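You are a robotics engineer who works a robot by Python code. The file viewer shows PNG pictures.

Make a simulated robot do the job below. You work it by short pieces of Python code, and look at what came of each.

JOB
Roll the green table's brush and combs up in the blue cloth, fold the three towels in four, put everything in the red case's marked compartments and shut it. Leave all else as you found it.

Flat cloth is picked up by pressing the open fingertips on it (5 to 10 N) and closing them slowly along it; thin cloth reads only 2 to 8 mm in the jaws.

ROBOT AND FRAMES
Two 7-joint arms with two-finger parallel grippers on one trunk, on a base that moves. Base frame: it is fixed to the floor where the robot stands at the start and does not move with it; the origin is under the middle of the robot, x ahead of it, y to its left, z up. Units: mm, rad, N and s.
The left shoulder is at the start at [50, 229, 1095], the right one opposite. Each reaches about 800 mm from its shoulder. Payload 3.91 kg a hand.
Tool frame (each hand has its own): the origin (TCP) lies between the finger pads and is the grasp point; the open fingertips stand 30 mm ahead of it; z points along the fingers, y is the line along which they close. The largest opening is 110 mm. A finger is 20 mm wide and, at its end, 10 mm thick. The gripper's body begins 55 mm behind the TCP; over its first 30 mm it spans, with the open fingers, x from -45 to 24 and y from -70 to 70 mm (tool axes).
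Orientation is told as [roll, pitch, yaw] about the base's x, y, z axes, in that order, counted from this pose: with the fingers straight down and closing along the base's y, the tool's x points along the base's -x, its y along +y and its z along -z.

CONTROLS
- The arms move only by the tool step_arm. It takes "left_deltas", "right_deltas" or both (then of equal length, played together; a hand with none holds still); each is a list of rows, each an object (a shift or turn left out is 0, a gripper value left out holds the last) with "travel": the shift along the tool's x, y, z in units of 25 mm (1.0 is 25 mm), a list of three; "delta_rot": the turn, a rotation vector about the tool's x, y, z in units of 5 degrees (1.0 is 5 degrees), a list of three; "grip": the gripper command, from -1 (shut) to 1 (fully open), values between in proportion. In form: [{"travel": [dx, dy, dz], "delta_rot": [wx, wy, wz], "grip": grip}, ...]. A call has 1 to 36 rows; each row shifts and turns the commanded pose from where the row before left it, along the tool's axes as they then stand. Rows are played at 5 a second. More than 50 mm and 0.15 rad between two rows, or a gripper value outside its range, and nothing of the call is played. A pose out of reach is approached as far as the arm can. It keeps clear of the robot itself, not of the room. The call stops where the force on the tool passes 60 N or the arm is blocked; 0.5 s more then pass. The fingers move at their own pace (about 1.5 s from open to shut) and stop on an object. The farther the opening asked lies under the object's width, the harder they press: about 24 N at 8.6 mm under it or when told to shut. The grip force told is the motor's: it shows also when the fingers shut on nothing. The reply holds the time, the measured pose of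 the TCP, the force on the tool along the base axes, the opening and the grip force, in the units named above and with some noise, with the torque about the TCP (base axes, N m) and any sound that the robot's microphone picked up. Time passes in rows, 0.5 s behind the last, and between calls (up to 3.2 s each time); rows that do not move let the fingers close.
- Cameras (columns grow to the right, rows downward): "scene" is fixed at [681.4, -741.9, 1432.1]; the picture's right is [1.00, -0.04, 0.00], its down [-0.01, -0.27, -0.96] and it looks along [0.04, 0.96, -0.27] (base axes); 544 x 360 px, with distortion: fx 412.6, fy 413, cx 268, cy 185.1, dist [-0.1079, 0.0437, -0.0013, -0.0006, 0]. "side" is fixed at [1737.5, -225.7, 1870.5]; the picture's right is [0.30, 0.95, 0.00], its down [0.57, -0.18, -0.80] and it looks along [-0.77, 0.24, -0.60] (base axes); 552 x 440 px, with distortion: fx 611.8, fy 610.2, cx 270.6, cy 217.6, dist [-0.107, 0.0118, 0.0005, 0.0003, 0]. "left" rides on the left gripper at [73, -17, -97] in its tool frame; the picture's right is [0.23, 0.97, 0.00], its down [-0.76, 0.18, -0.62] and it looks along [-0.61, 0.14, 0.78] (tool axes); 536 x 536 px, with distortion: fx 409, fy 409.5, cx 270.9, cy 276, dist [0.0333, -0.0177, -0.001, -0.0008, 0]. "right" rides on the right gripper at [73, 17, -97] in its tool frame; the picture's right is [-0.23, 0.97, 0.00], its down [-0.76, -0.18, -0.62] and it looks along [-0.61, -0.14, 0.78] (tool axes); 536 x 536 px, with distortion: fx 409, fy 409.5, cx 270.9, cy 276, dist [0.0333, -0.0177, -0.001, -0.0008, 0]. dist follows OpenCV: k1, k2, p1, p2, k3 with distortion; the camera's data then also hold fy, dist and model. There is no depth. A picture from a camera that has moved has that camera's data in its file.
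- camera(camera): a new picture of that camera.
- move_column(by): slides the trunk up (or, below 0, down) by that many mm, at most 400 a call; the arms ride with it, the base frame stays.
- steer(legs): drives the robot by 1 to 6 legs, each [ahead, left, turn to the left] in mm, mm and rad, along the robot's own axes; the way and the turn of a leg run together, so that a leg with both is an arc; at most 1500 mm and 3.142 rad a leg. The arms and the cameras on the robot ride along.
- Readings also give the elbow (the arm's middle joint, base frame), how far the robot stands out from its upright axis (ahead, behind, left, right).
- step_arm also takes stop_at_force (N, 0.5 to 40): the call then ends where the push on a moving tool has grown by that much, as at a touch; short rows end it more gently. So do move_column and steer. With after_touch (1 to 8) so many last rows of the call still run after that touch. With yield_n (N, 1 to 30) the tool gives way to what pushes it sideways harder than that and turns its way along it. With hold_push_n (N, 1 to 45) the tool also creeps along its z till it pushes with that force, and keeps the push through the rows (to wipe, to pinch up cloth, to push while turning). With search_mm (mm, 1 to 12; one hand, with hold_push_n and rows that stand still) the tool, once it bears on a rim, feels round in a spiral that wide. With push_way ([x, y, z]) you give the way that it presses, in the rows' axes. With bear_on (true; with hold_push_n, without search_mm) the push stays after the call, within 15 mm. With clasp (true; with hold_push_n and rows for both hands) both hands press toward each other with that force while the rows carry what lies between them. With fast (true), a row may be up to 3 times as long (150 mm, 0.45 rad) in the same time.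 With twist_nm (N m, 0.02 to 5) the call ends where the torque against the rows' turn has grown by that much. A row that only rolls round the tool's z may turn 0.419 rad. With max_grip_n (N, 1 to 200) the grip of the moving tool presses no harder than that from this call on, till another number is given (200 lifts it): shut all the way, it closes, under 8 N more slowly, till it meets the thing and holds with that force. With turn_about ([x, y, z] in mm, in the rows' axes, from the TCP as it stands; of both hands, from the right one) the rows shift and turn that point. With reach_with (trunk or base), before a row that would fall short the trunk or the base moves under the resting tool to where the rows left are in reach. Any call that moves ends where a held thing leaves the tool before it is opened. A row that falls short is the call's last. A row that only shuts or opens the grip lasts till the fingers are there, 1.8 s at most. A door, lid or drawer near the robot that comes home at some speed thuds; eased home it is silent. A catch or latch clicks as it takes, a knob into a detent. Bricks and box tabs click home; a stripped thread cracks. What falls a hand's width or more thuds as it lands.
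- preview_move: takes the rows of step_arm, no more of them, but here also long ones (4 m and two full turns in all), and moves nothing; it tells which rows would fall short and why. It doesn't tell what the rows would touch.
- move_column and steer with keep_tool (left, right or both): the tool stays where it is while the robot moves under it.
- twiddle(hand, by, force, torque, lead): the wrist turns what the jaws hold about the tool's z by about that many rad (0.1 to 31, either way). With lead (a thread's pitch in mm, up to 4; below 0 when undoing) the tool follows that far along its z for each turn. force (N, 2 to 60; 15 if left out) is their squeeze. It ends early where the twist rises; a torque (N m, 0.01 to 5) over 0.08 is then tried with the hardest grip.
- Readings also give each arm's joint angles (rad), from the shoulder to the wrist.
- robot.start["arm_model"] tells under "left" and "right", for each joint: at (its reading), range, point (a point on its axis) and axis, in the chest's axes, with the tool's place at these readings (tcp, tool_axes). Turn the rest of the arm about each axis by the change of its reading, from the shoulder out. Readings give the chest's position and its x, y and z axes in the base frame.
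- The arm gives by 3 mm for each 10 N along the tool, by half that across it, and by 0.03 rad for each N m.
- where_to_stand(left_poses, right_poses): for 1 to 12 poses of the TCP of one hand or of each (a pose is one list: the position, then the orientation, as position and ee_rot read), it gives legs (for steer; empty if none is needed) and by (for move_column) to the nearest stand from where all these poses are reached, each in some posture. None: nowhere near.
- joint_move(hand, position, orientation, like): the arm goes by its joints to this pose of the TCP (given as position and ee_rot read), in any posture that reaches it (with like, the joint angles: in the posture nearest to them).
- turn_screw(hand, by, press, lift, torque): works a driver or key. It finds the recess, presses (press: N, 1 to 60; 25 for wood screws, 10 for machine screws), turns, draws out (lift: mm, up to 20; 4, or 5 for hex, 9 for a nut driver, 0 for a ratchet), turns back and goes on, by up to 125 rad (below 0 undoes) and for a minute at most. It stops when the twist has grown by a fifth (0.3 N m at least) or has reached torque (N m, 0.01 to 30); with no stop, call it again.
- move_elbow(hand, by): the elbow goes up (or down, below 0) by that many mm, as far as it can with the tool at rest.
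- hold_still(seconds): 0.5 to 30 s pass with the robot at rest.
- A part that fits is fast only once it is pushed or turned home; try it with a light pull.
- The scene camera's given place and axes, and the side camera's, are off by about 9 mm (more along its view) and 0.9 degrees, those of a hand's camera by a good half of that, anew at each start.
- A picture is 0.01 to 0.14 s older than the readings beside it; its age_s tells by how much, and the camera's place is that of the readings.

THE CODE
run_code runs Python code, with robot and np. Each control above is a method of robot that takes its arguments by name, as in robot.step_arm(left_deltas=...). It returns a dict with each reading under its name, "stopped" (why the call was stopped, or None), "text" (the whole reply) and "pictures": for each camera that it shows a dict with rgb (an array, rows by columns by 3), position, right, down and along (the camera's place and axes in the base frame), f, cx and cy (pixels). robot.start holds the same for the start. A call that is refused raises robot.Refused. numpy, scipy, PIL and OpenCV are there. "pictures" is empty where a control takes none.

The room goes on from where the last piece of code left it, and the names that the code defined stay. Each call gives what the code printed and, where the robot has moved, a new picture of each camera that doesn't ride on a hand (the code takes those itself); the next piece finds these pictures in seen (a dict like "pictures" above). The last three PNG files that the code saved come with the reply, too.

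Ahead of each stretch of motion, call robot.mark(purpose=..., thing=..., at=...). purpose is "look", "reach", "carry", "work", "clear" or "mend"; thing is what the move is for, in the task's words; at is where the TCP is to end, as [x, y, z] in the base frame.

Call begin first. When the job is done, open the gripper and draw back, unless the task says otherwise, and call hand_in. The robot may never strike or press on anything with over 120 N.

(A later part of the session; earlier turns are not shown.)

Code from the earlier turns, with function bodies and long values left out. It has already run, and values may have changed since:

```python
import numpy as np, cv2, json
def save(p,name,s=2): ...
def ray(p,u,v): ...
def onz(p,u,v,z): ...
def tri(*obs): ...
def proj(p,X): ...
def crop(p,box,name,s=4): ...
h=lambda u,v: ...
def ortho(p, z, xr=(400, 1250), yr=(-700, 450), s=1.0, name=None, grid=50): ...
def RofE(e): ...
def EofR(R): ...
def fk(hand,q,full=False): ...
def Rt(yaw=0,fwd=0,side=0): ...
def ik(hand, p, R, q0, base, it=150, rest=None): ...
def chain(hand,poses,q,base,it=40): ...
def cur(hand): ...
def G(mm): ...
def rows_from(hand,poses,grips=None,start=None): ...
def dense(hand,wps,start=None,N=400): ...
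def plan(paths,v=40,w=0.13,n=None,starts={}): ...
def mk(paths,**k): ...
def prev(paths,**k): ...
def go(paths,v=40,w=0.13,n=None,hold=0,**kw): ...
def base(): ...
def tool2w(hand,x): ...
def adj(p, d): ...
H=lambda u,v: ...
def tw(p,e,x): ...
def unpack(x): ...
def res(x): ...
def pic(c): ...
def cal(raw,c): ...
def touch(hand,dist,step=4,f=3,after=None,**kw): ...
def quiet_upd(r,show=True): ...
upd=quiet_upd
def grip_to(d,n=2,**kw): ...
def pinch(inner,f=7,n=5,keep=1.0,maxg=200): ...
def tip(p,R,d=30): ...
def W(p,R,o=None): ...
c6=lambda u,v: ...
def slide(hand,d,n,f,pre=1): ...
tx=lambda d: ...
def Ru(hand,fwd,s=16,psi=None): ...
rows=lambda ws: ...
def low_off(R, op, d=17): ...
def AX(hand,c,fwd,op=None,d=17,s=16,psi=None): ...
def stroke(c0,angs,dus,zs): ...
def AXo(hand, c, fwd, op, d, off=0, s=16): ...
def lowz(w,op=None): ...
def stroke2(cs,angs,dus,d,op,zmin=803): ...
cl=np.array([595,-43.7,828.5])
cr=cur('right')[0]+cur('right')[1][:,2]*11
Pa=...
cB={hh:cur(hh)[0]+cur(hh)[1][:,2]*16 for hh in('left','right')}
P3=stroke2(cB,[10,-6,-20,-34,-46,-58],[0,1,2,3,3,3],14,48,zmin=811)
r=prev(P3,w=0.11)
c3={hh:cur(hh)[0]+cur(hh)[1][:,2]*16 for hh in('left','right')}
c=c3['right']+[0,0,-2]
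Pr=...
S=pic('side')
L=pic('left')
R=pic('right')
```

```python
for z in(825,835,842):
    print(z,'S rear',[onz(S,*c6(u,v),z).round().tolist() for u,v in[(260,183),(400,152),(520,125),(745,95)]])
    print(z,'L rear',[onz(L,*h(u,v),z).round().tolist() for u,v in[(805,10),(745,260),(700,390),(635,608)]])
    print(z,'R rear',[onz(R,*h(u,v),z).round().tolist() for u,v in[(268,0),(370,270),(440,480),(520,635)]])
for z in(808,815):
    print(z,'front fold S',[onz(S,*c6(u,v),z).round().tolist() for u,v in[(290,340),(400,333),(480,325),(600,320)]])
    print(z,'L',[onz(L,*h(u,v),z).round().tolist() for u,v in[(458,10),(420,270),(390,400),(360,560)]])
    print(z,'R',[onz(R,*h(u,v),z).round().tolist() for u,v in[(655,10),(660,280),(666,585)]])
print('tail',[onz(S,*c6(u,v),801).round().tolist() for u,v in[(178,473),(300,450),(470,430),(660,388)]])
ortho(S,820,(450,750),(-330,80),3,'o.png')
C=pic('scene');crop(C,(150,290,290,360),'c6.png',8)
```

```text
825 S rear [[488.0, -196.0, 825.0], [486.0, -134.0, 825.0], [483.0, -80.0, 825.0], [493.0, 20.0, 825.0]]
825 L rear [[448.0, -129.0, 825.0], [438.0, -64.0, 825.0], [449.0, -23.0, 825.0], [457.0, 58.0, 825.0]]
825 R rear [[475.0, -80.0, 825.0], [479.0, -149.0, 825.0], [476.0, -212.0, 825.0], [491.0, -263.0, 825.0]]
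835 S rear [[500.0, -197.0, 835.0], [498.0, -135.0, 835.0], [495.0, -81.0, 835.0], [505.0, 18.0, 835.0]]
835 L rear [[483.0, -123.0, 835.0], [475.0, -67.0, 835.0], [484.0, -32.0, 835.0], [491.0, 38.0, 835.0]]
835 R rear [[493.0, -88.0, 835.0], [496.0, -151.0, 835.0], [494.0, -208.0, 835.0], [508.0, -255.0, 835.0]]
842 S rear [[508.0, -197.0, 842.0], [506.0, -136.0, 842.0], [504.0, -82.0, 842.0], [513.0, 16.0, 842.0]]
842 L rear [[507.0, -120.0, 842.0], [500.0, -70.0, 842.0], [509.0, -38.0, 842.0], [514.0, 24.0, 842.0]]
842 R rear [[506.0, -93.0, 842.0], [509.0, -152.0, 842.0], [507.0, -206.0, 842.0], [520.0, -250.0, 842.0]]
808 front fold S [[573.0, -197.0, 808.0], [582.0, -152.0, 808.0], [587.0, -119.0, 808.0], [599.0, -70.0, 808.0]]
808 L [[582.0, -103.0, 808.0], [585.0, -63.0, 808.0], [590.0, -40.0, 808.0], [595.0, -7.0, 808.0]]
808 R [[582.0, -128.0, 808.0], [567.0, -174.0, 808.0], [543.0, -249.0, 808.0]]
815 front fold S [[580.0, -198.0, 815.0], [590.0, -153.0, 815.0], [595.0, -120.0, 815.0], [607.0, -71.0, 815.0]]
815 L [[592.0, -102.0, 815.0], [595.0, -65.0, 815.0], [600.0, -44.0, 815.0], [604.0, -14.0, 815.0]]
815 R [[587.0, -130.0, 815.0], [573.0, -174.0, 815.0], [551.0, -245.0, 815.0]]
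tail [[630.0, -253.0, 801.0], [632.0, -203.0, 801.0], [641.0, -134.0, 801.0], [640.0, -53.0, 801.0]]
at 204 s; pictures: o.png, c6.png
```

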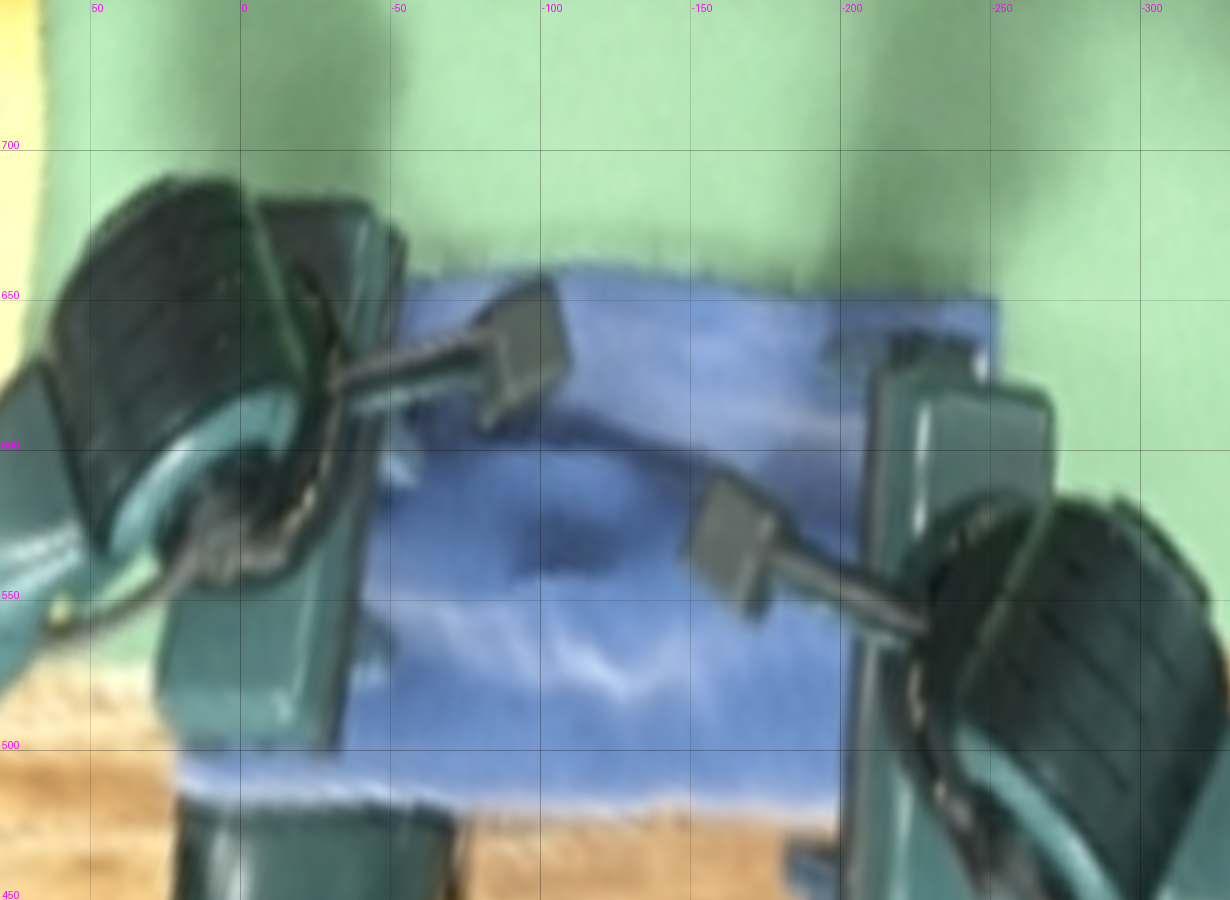

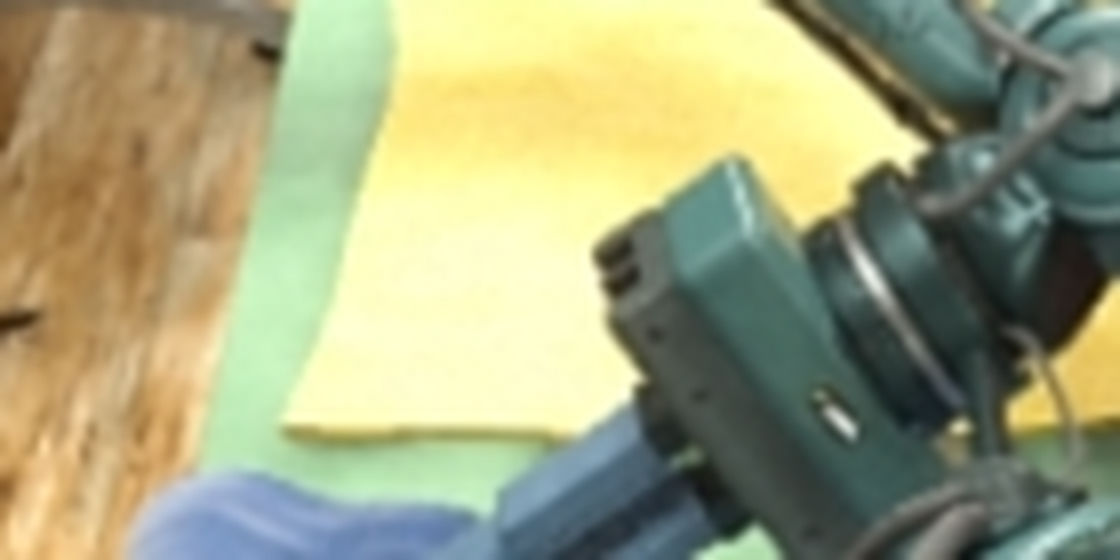

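```python
PSI=-3;U=np.array([np.cos(np.radians(PSI)),np.sin(np.radians(PSI)),0])
Pm={'left':[W((606,-50,862),Ru('left',-38),14),W((617,-50,848),Ru('left',-16),14),W((618,-50,830),Ru('left',-8),14)],
    'right':[W((602,-202,866),Ru('right',-32),14),W((609,-202,848),Ru('right',-15),14),W((610,-202,830),Ru('right',-8),14)]}
robot.mark(purpose='mend',thing='blue cloth: tighten the slack roll',at=Pm['left'][-1][0].round().tolist())
go(Pm,v=20,w=0.13)
S=pic('side'); L=pic('left'); R=pic('right')
crop(S,(100,230,260,380),'s6.png',6); save(L,'l.png',2); save(R,'r.png',2)
```

```text
t 206.6 stopped: None base [232.8, -116.3, -0.004] chest z 1101.1
  left [622.4, -42.5, 858.4] [ 8.2 15.9 89.3] F [0.3, -0.6, -0.6] open 14.3 grip 0.1 q [ 1.42  0.66 -1.6   1.9  -1.48  1.29 -0.4 ]
  right [613.9, -210.4, 858.1] [ -8.5  15.7 -95.1] F [-0.1, -0.4, -0.1] open 56.0 grip 0.0 q [ 1.83  0.64 -2.09  1.97 -1.25  0.94 -0.38]
  miss left [-0.  -0.5 -0.2]
  miss right [ 0.3  0.1 -0.5]
at 208 s; pictures: scene, side, s6.png, l.png, r.png
```

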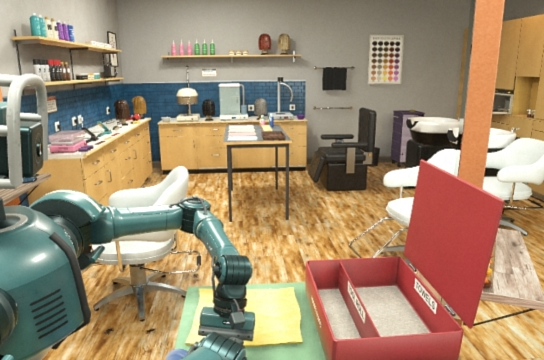

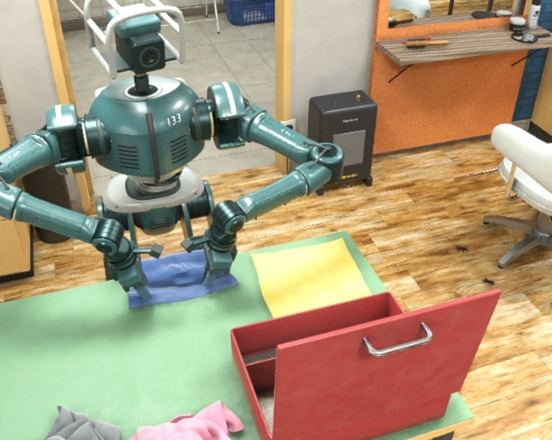

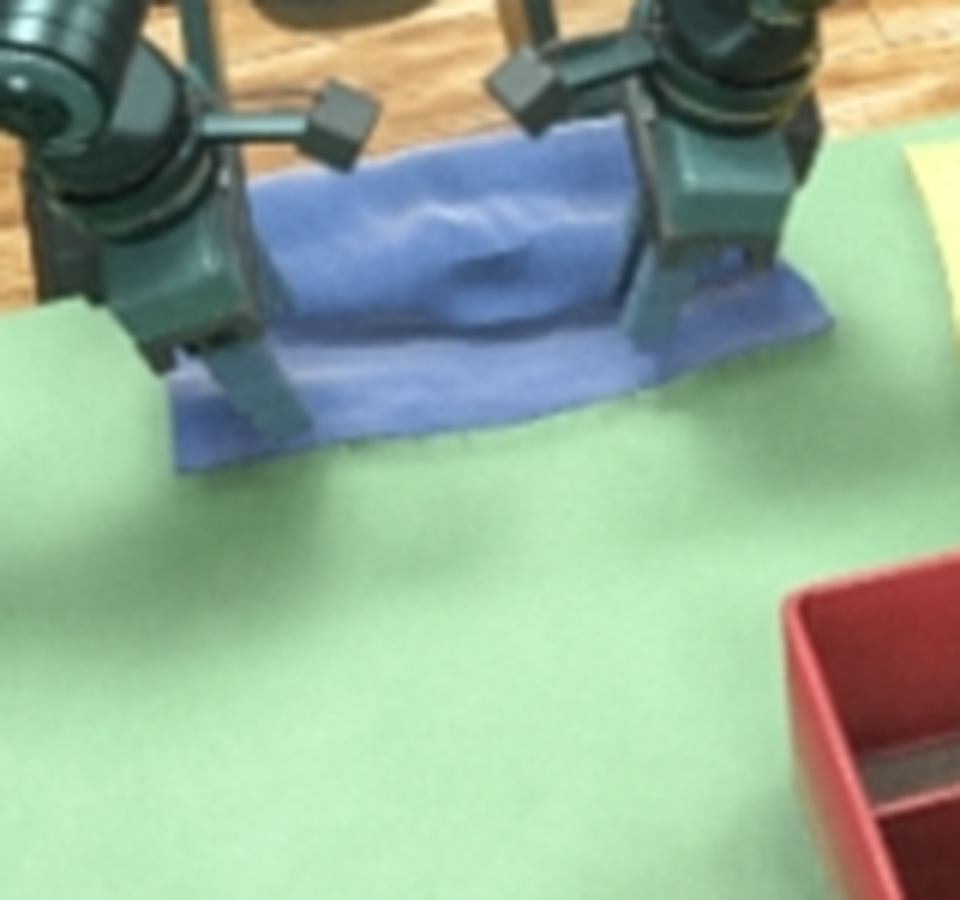

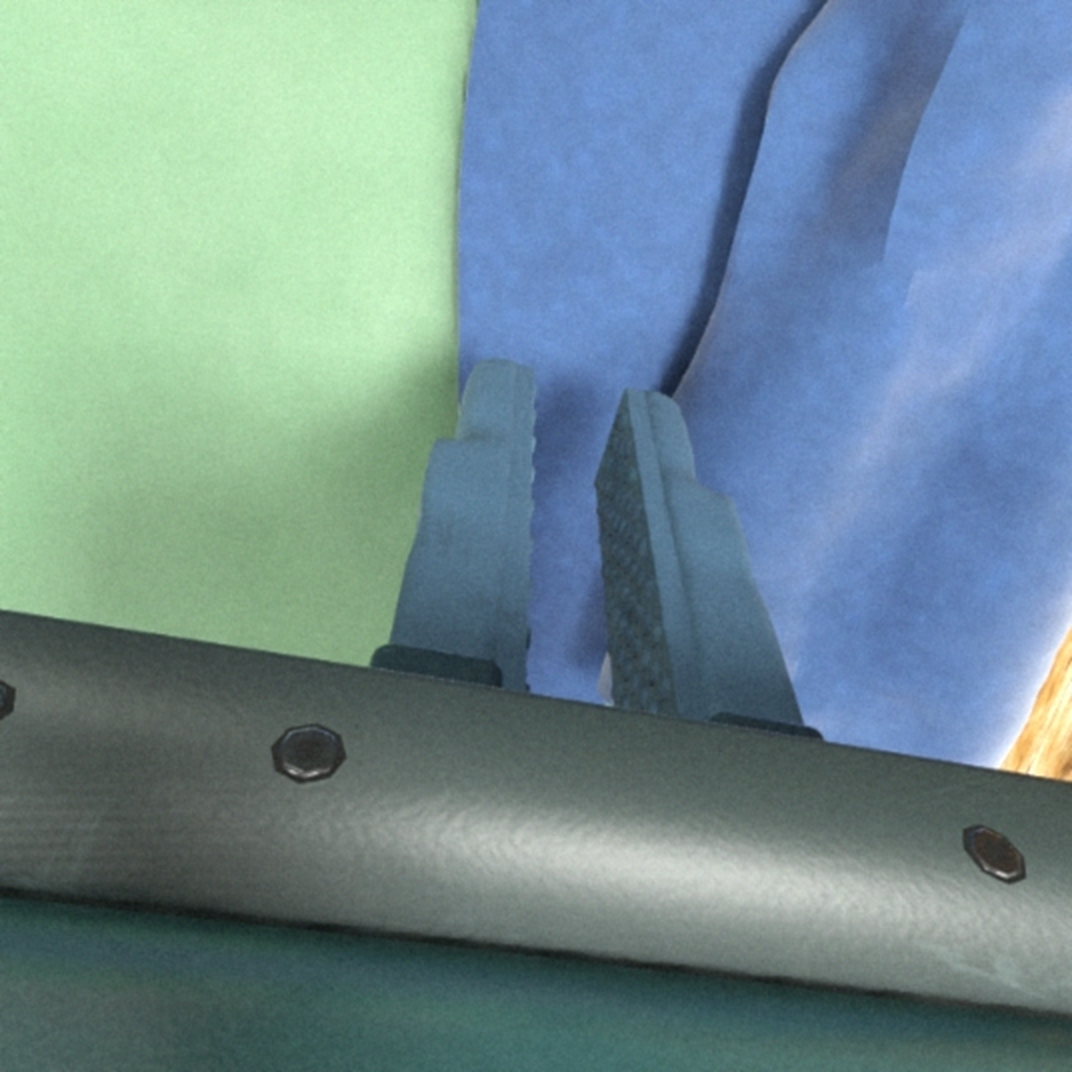

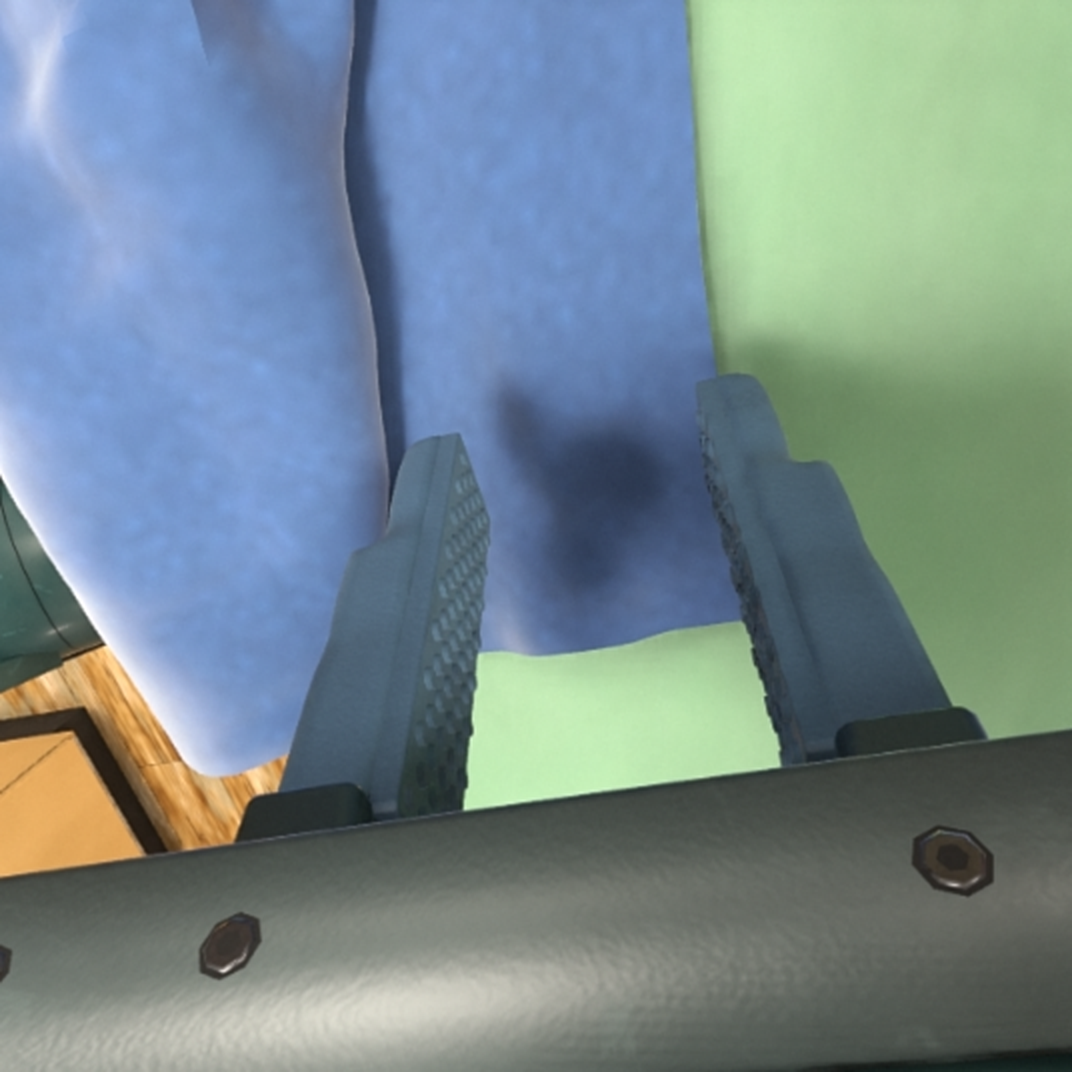

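```python
print('L tail',[onz(L,*h(u,v),802).round().tolist() for u,v in[(478,10),(460,200),(458,380)]])
print('L fold',[onz(L,*h(u,v),813).round().tolist() for u,v in[(825,5),(775,80),(730,270),(675,395),(600,690)]])
print('R tail',[onz(R,*h(u,v),802).round().tolist() for u,v in[(688,10),(700,240),(716,370),(742,622)]])
print('R fold',[onz(R,*h(u,v),813).round().tolist() for u,v in[(355,10),(345,150),(372,310),(388,500)]])
print('R rear',[onz(R,*h(u,v),826).round().tolist() for u,v in[(0,470),(100,640),(200,772)]])
print('L rear',[onz(L,*h(u,v),826).round().tolist() for u,v in[(1068,635),(1000,768)]])
print('tri fold',tri((L,*h(775,80)),(S,*c6(590,318))))
```

```text
L tail [[638.0, -112.0, 802.0], [638.0, -82.0, 802.0], [634.0, -50.0, 802.0]]
L fold [[582.0, -123.0, 813.0], [587.0, -110.0, 813.0], [587.0, -79.0, 813.0], [592.0, -55.0, 813.0], [593.0, 15.0, 813.0]]
R tail [[639.0, -140.0, 802.0], [634.0, -174.0, 802.0], [632.0, -198.0, 802.0], [627.0, -254.0, 802.0]]
R fold [[587.0, -125.0, 813.0], [578.0, -143.0, 813.0], [572.0, -170.0, 813.0], [562.0, -207.0, 813.0]]
R rear [[486.0, -180.0, 826.0], [488.0, -222.0, 826.0], [496.0, -260.0, 826.0]]
L rear [[488.0, -14.0, 826.0], [490.0, 24.0, 826.0]]
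tri fold (array([605.1, -91. , 829.2]), [18.3, 18.3])
at 208 s; pictures: none, as the robot has not moved
```

```python
def byfront(hand,xy,z,op,gap=3.5):
    # pose whose front finger's outer tip edge (middle) is at xy,z
    a=-np.degrees(np.arcsin(gap/(op+20)));R=Ru(hand,a);n=R[:,1]*np.sign(R[:,1]@U)
    return (np.r_[xy,z]-n*(op/2+10)-R[:,2]*30,R,op)
F0={'left':np.array([626.,-51]),'right':np.array([622.,-203])}
Pd={hh:[byfront(hh,F0[hh],808,12)] for hh in F0}
robot.mark(purpose='mend',thing='blue cloth: tighten the slack roll',at=Pd['left'][-1][0].round().tolist())
go(Pd,n=4,max_grip_n=200)
def tighten(steps,start,pre,f=5):
    a={}
    for hh in F0:
        seq=[byfront(hh,F0[hh]+U[:2]*du,808,op) for du,op in steps]
        s0=byfront(hh,F0[hh]+U[:2]*start[0],808,start[1])
        a[hh+'_deltas']=[{} for _ in range(pre)]+rows_from(hh,[(p,R) for p,R,o in seq],[G(o) for p,R,o in seq],start=s0[:2])
    return upd(robot.step_arm(**a,hold_push_n=f))
steps=[(3,12),(8,12),(14,12),(21,12),(28,12),(35,12)]+[(35+6*k,12+5*k) for k in range(1,8)]
tighten(steps,(0,12),5)
S=pic('side'); L=pic('left'); R=pic('right')
crop(S,(100,230,260,380),'s6.png',6); save(L,'l.png',2); save(R,'r.png',2)
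```

```text
t 209.5 stopped: None base [232.8, -116.3, -0.004] chest z 1100.4
  left [614.3, -42.4, 838.9] [ 6.8 16.  88.9] F [0.5, -0.4, -0.7] open 11.5 grip 0.1 q [ 1.41  0.68 -1.64  1.94 -1.54  1.23 -0.37]
  right [608.8, -210.8, 838.6] [ -6.6  15.8 -95.1] F [-0.1, -0.4, -0.1] open 12.0 grip 0.2 q [ 1.81  0.64 -2.13  2.   -1.34  0.88 -0.32]
  miss left [ 0.6 -0.3  0.5]
  miss right [-0.  -0.2  0.2]
t 213.6 stopped: None base [232.8, -116.3, -0.004] chest z 1100.3
  left [670.0, -48.2, 832.8] [ 2.9 16.2 87.7] F [-1.5, -1.0, 5.0] open 46.2 grip 0.0 q [ 1.4   0.6  -1.62  1.74 -1.56  1.22 -0.5 ]
  right [664.7, -211.4, 834.7] [ -2.6  16.2 -94. ] F [-1.4, 0.5, 5.0] open 46.5 grip 0.0 q [ 1.76  0.6  -2.09  1.81 -1.33  0.89 -0.44]
at 214 s; pictures: scene, side, s6.png, l.png, r.png
```

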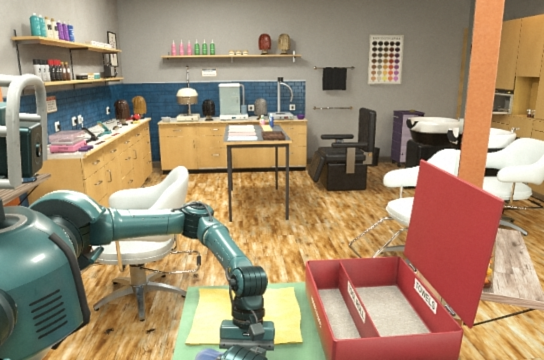

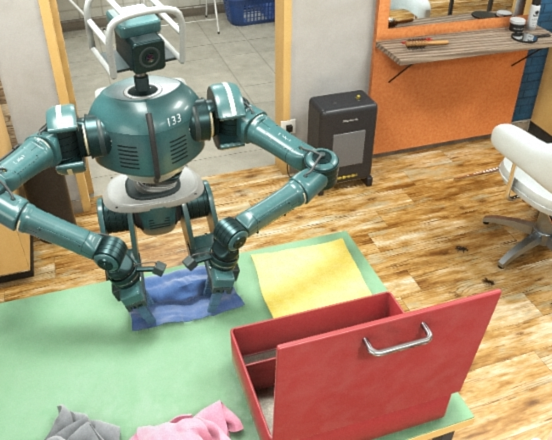

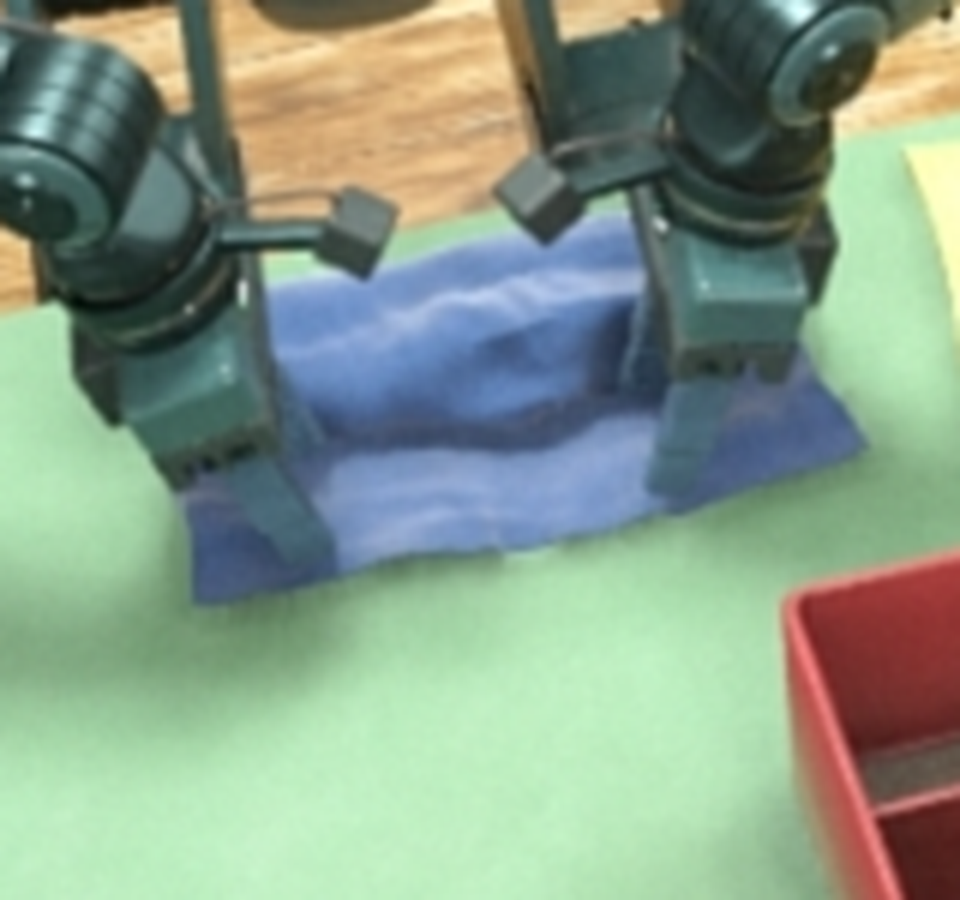

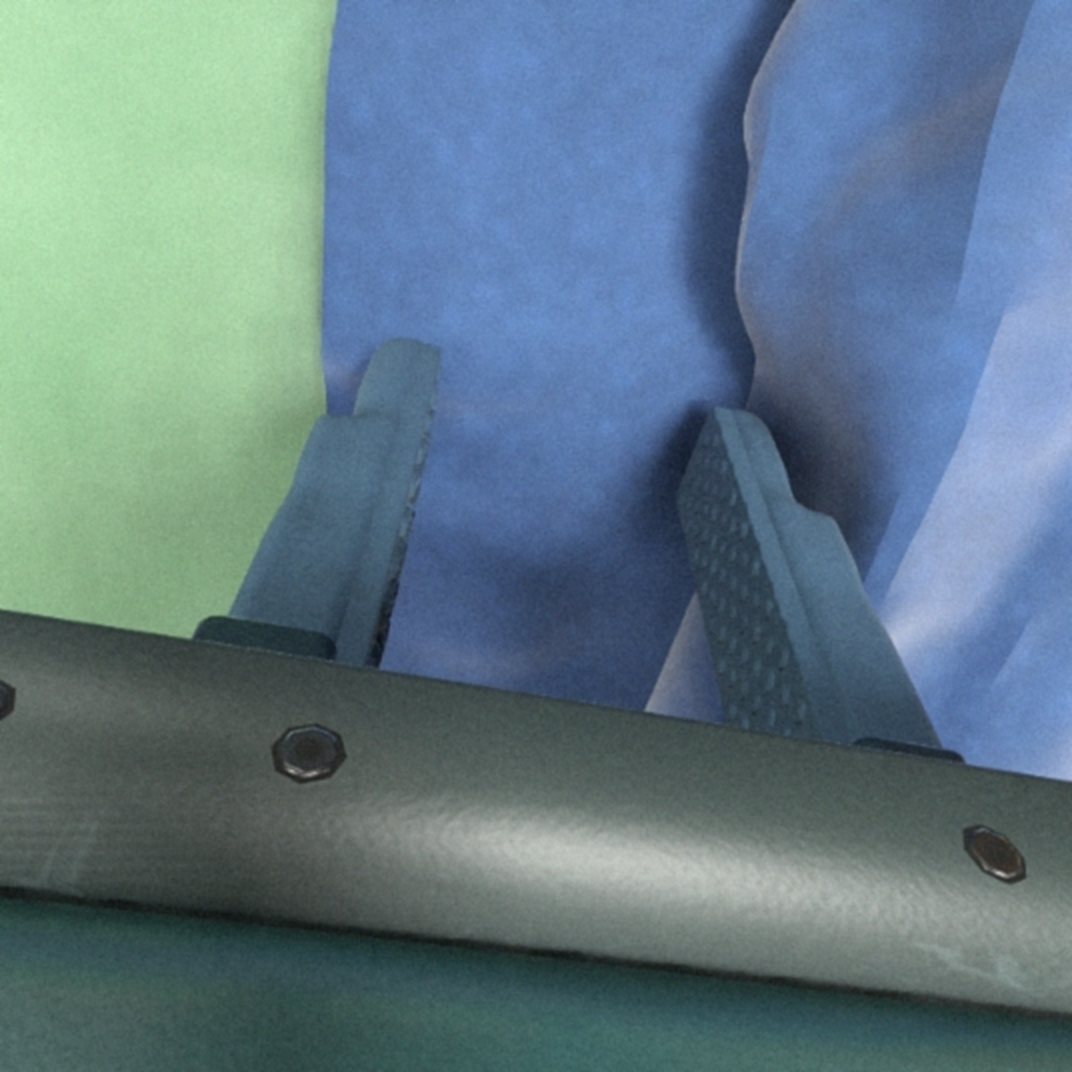

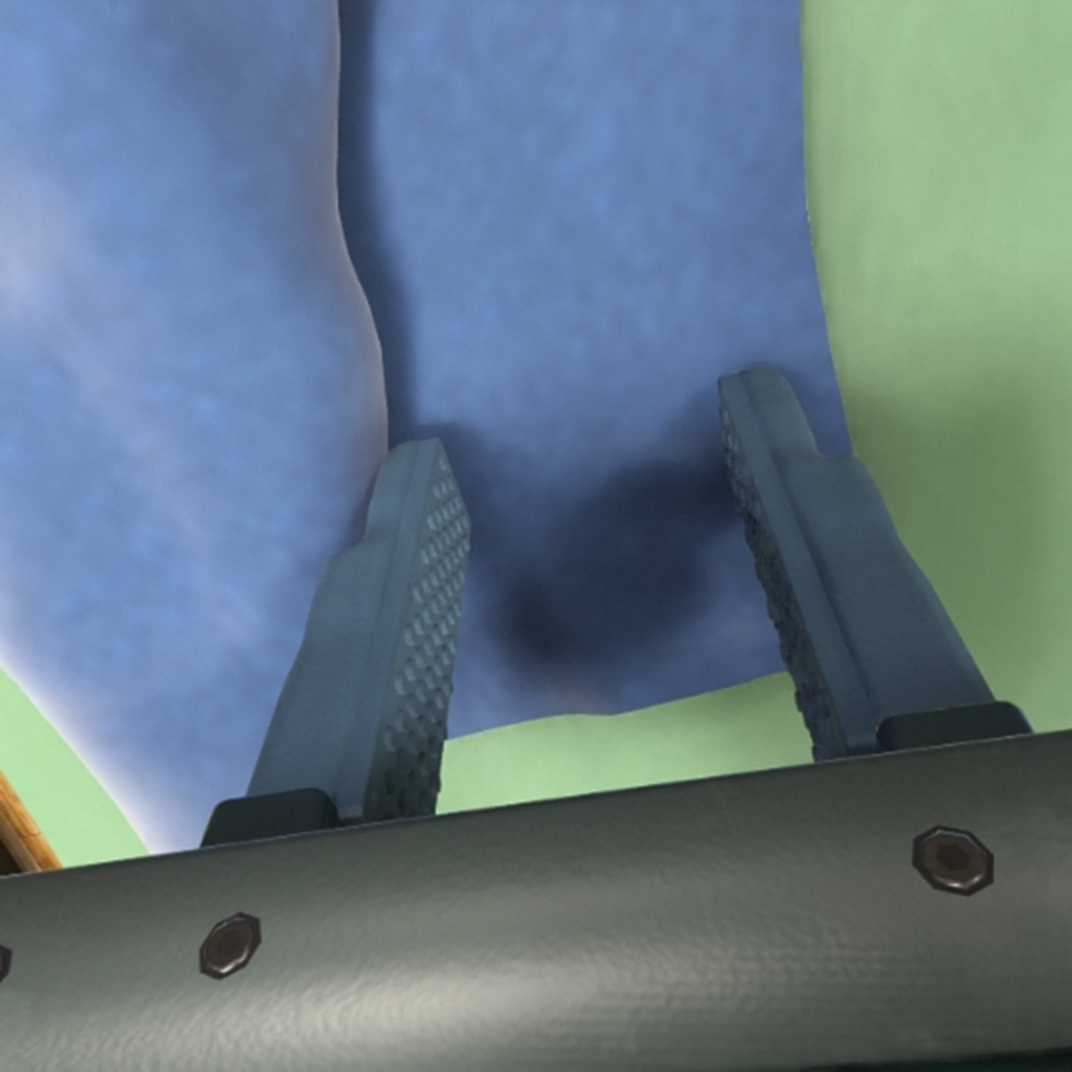

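```python
print('S rear',[onz(S,*c6(u,v),842).round().tolist() for u,v in[(275,287),(480,240),(630,215)]])
steps=[(77+5*k,47+5*k) for k in range(1,8)]
tighten(steps,(77,47),1)
S=pic('side'); L=pic('left'); R=pic('right')
crop(S,(100,230,260,380),'s6.png',6); save(L,'l.png',2); save(R,'r.png',2)
```

```text
S rear [[576.0, -200.0, 842.0], [573.0, -113.0, 842.0], [576.0, -49.0, 842.0]]
t 215.8 stopped: None base [232.8, -116.3, -0.004] chest z 1100.3
  left [687.1, -49.1, 832.5] [ 1.6 16.1 87.2] F [-1.4, -0.2, 4.8] open 81.2 grip 0.1 q [ 1.4   0.58 -1.62  1.69 -1.56  1.22 -0.54]
  right [682.0, -211.9, 834.8] [ -1.7  16.  -93.5] F [-1.6, -0.4, 5.7] open 81.8 grip 0.1 q [ 1.75  0.58 -2.07  1.75 -1.32  0.91 -0.49]
at 216 s; pictures: scene, side, s6.png, l.png, r.png
```

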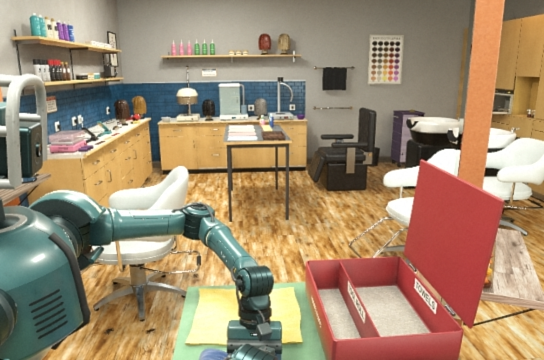

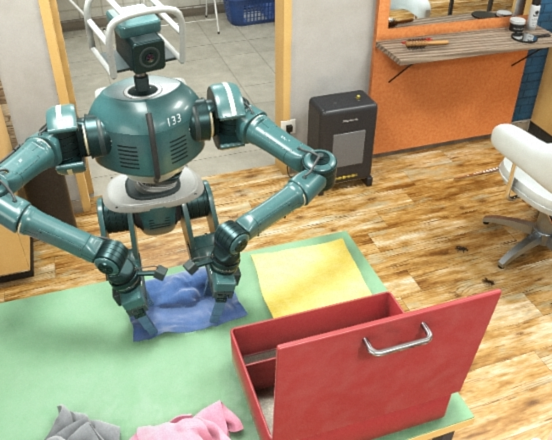

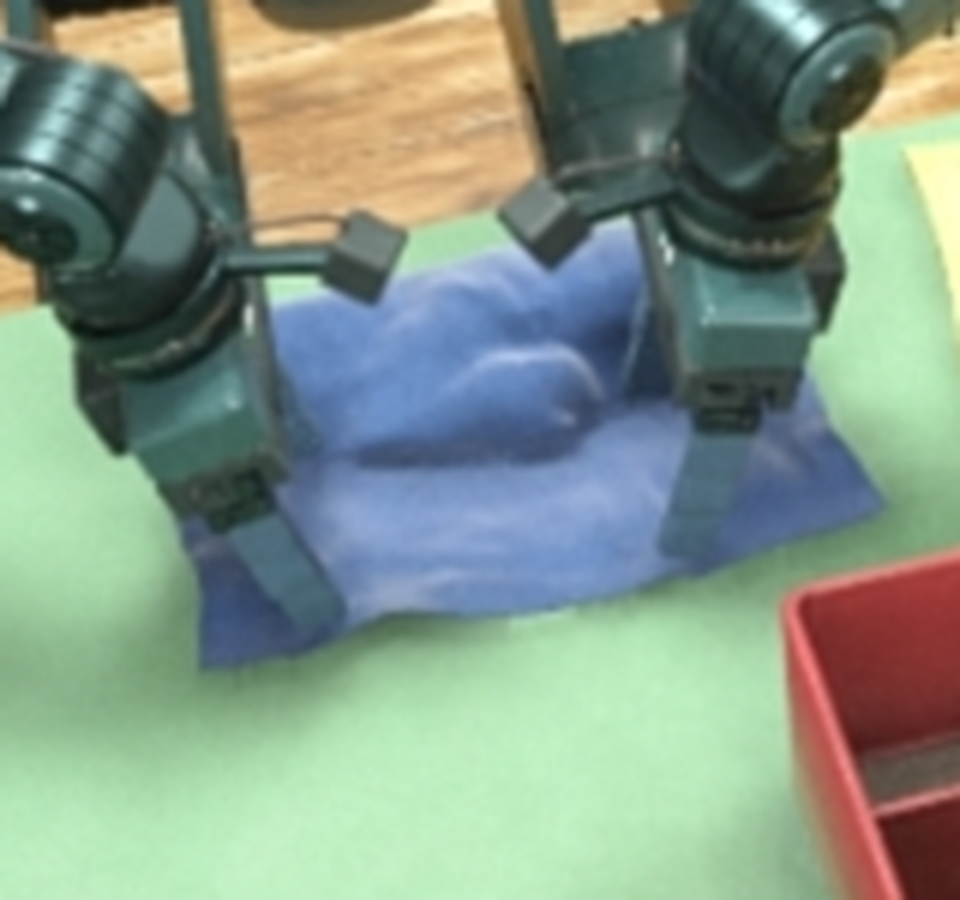

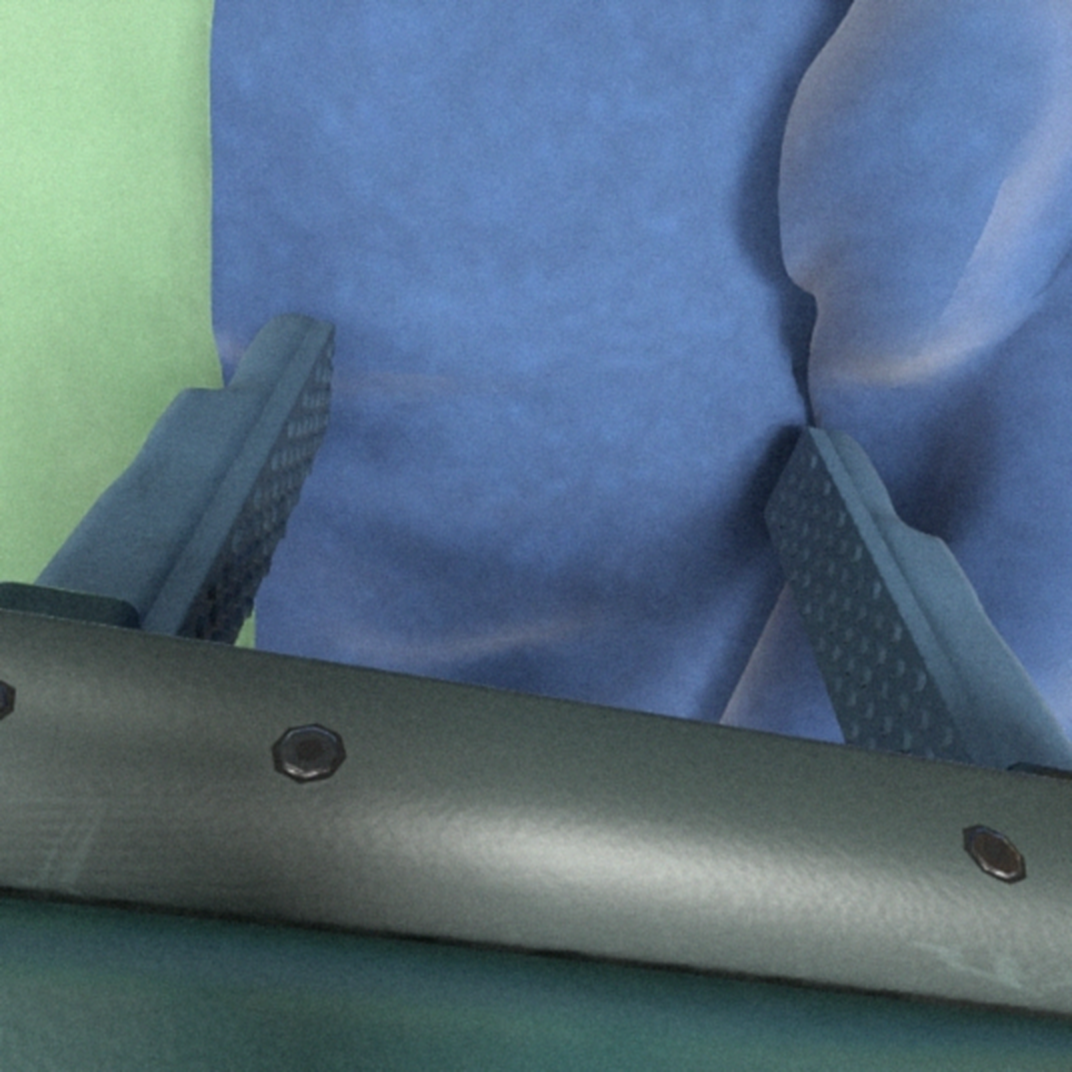

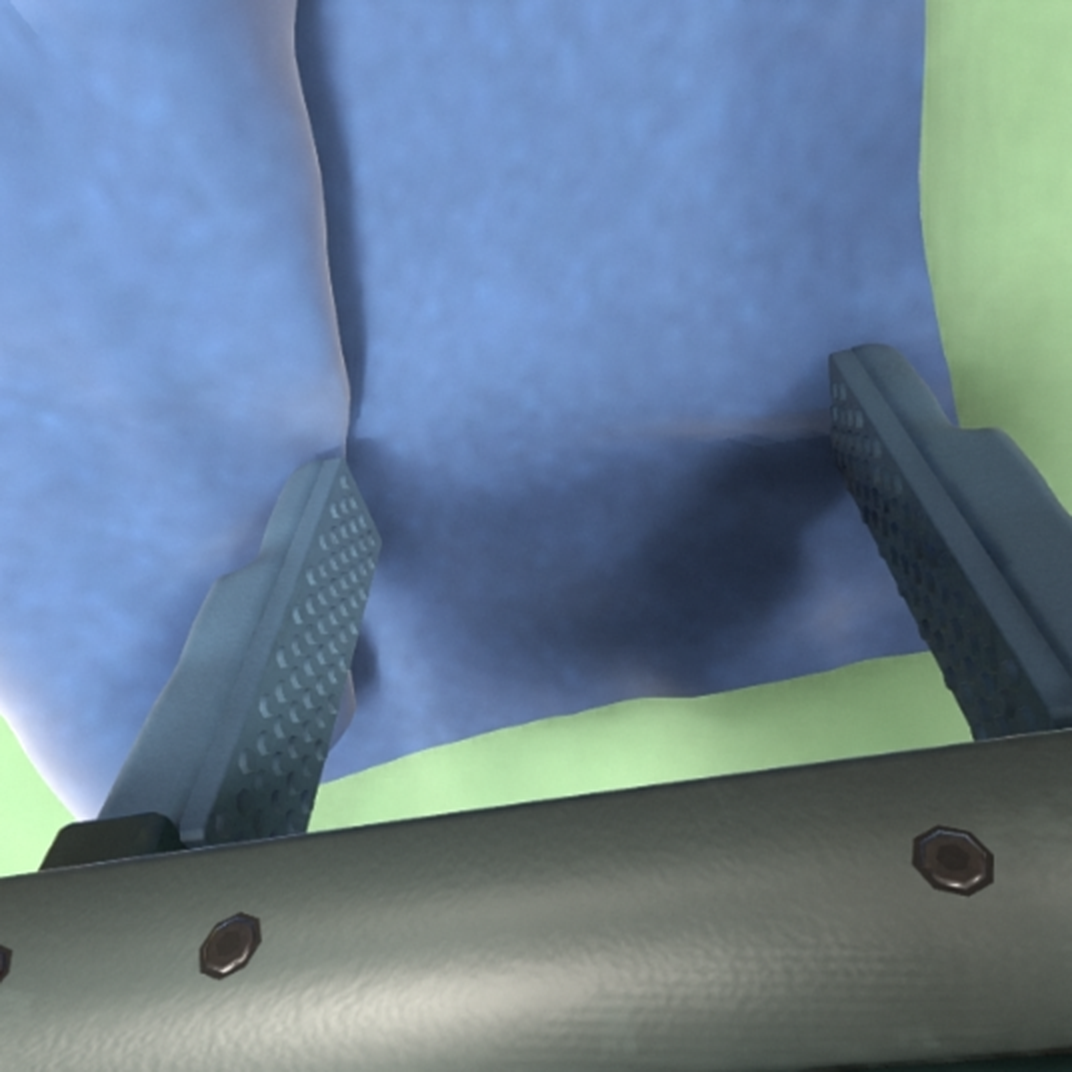

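```python
tl={hh:cur(hh)[0]+cur(hh)[1][:,2]*30 for hh in F0};print(tl)
Y={'left':-52,'right':-203};X={'left':612,'right':608}
Pm={hh:[W(tl[hh]+[5,0,16],Ru(hh,-2),80),W((tl[hh][0]-8,Y[hh],852),Ru(hh,0),88),W((X[hh]+10,Y[hh],860),Ru(hh,0),92),W((X[hh],Y[hh],832),Ru(hh,0),92)] for hh in F0}
robot.mark(purpose='reach',thing='blue cloth roll (both hands)',at=Pm['left'][-1][0].round().tolist())
go(Pm,v=18)
S=pic('side'); L=pic('left'); R=pic('right')
crop(S,(100,230,260,380),'s6.png',6); save(L,'l.png',2); save(R,'r.png',2)
```

```text
{'left': array([685.85546874, -57.36536979, 803.68793995]), 'right': array([ 681.60693142, -203.6023054 ,  805.9730376 ])}
t 218.1 stopped: None base [232.8, -116.3, -0.004] chest z 1100.4
  left [612.3, -43.3, 858.3] [ 0.7 16.1 87.4] F [0.5, -0.4, -0.6] open 92.1 grip 0.0 q [ 1.43  0.7  -1.61  2.03 -1.63  1.23 -0.29]
  right [607.8, -211.8, 858.7] [  0.   16.  -93.1] F [-0.1, -0.4, 0.0] open 91.8 grip 0.1 q [ 1.87  0.67 -2.12  2.09 -1.48  0.87 -0.2 ]
  miss left [-0.1  0.4 -2.5]
  miss right [ 0.2 -0.5 -2.1]
at 218 s; pictures: scene, side, s6.png, l.png, r.png
```

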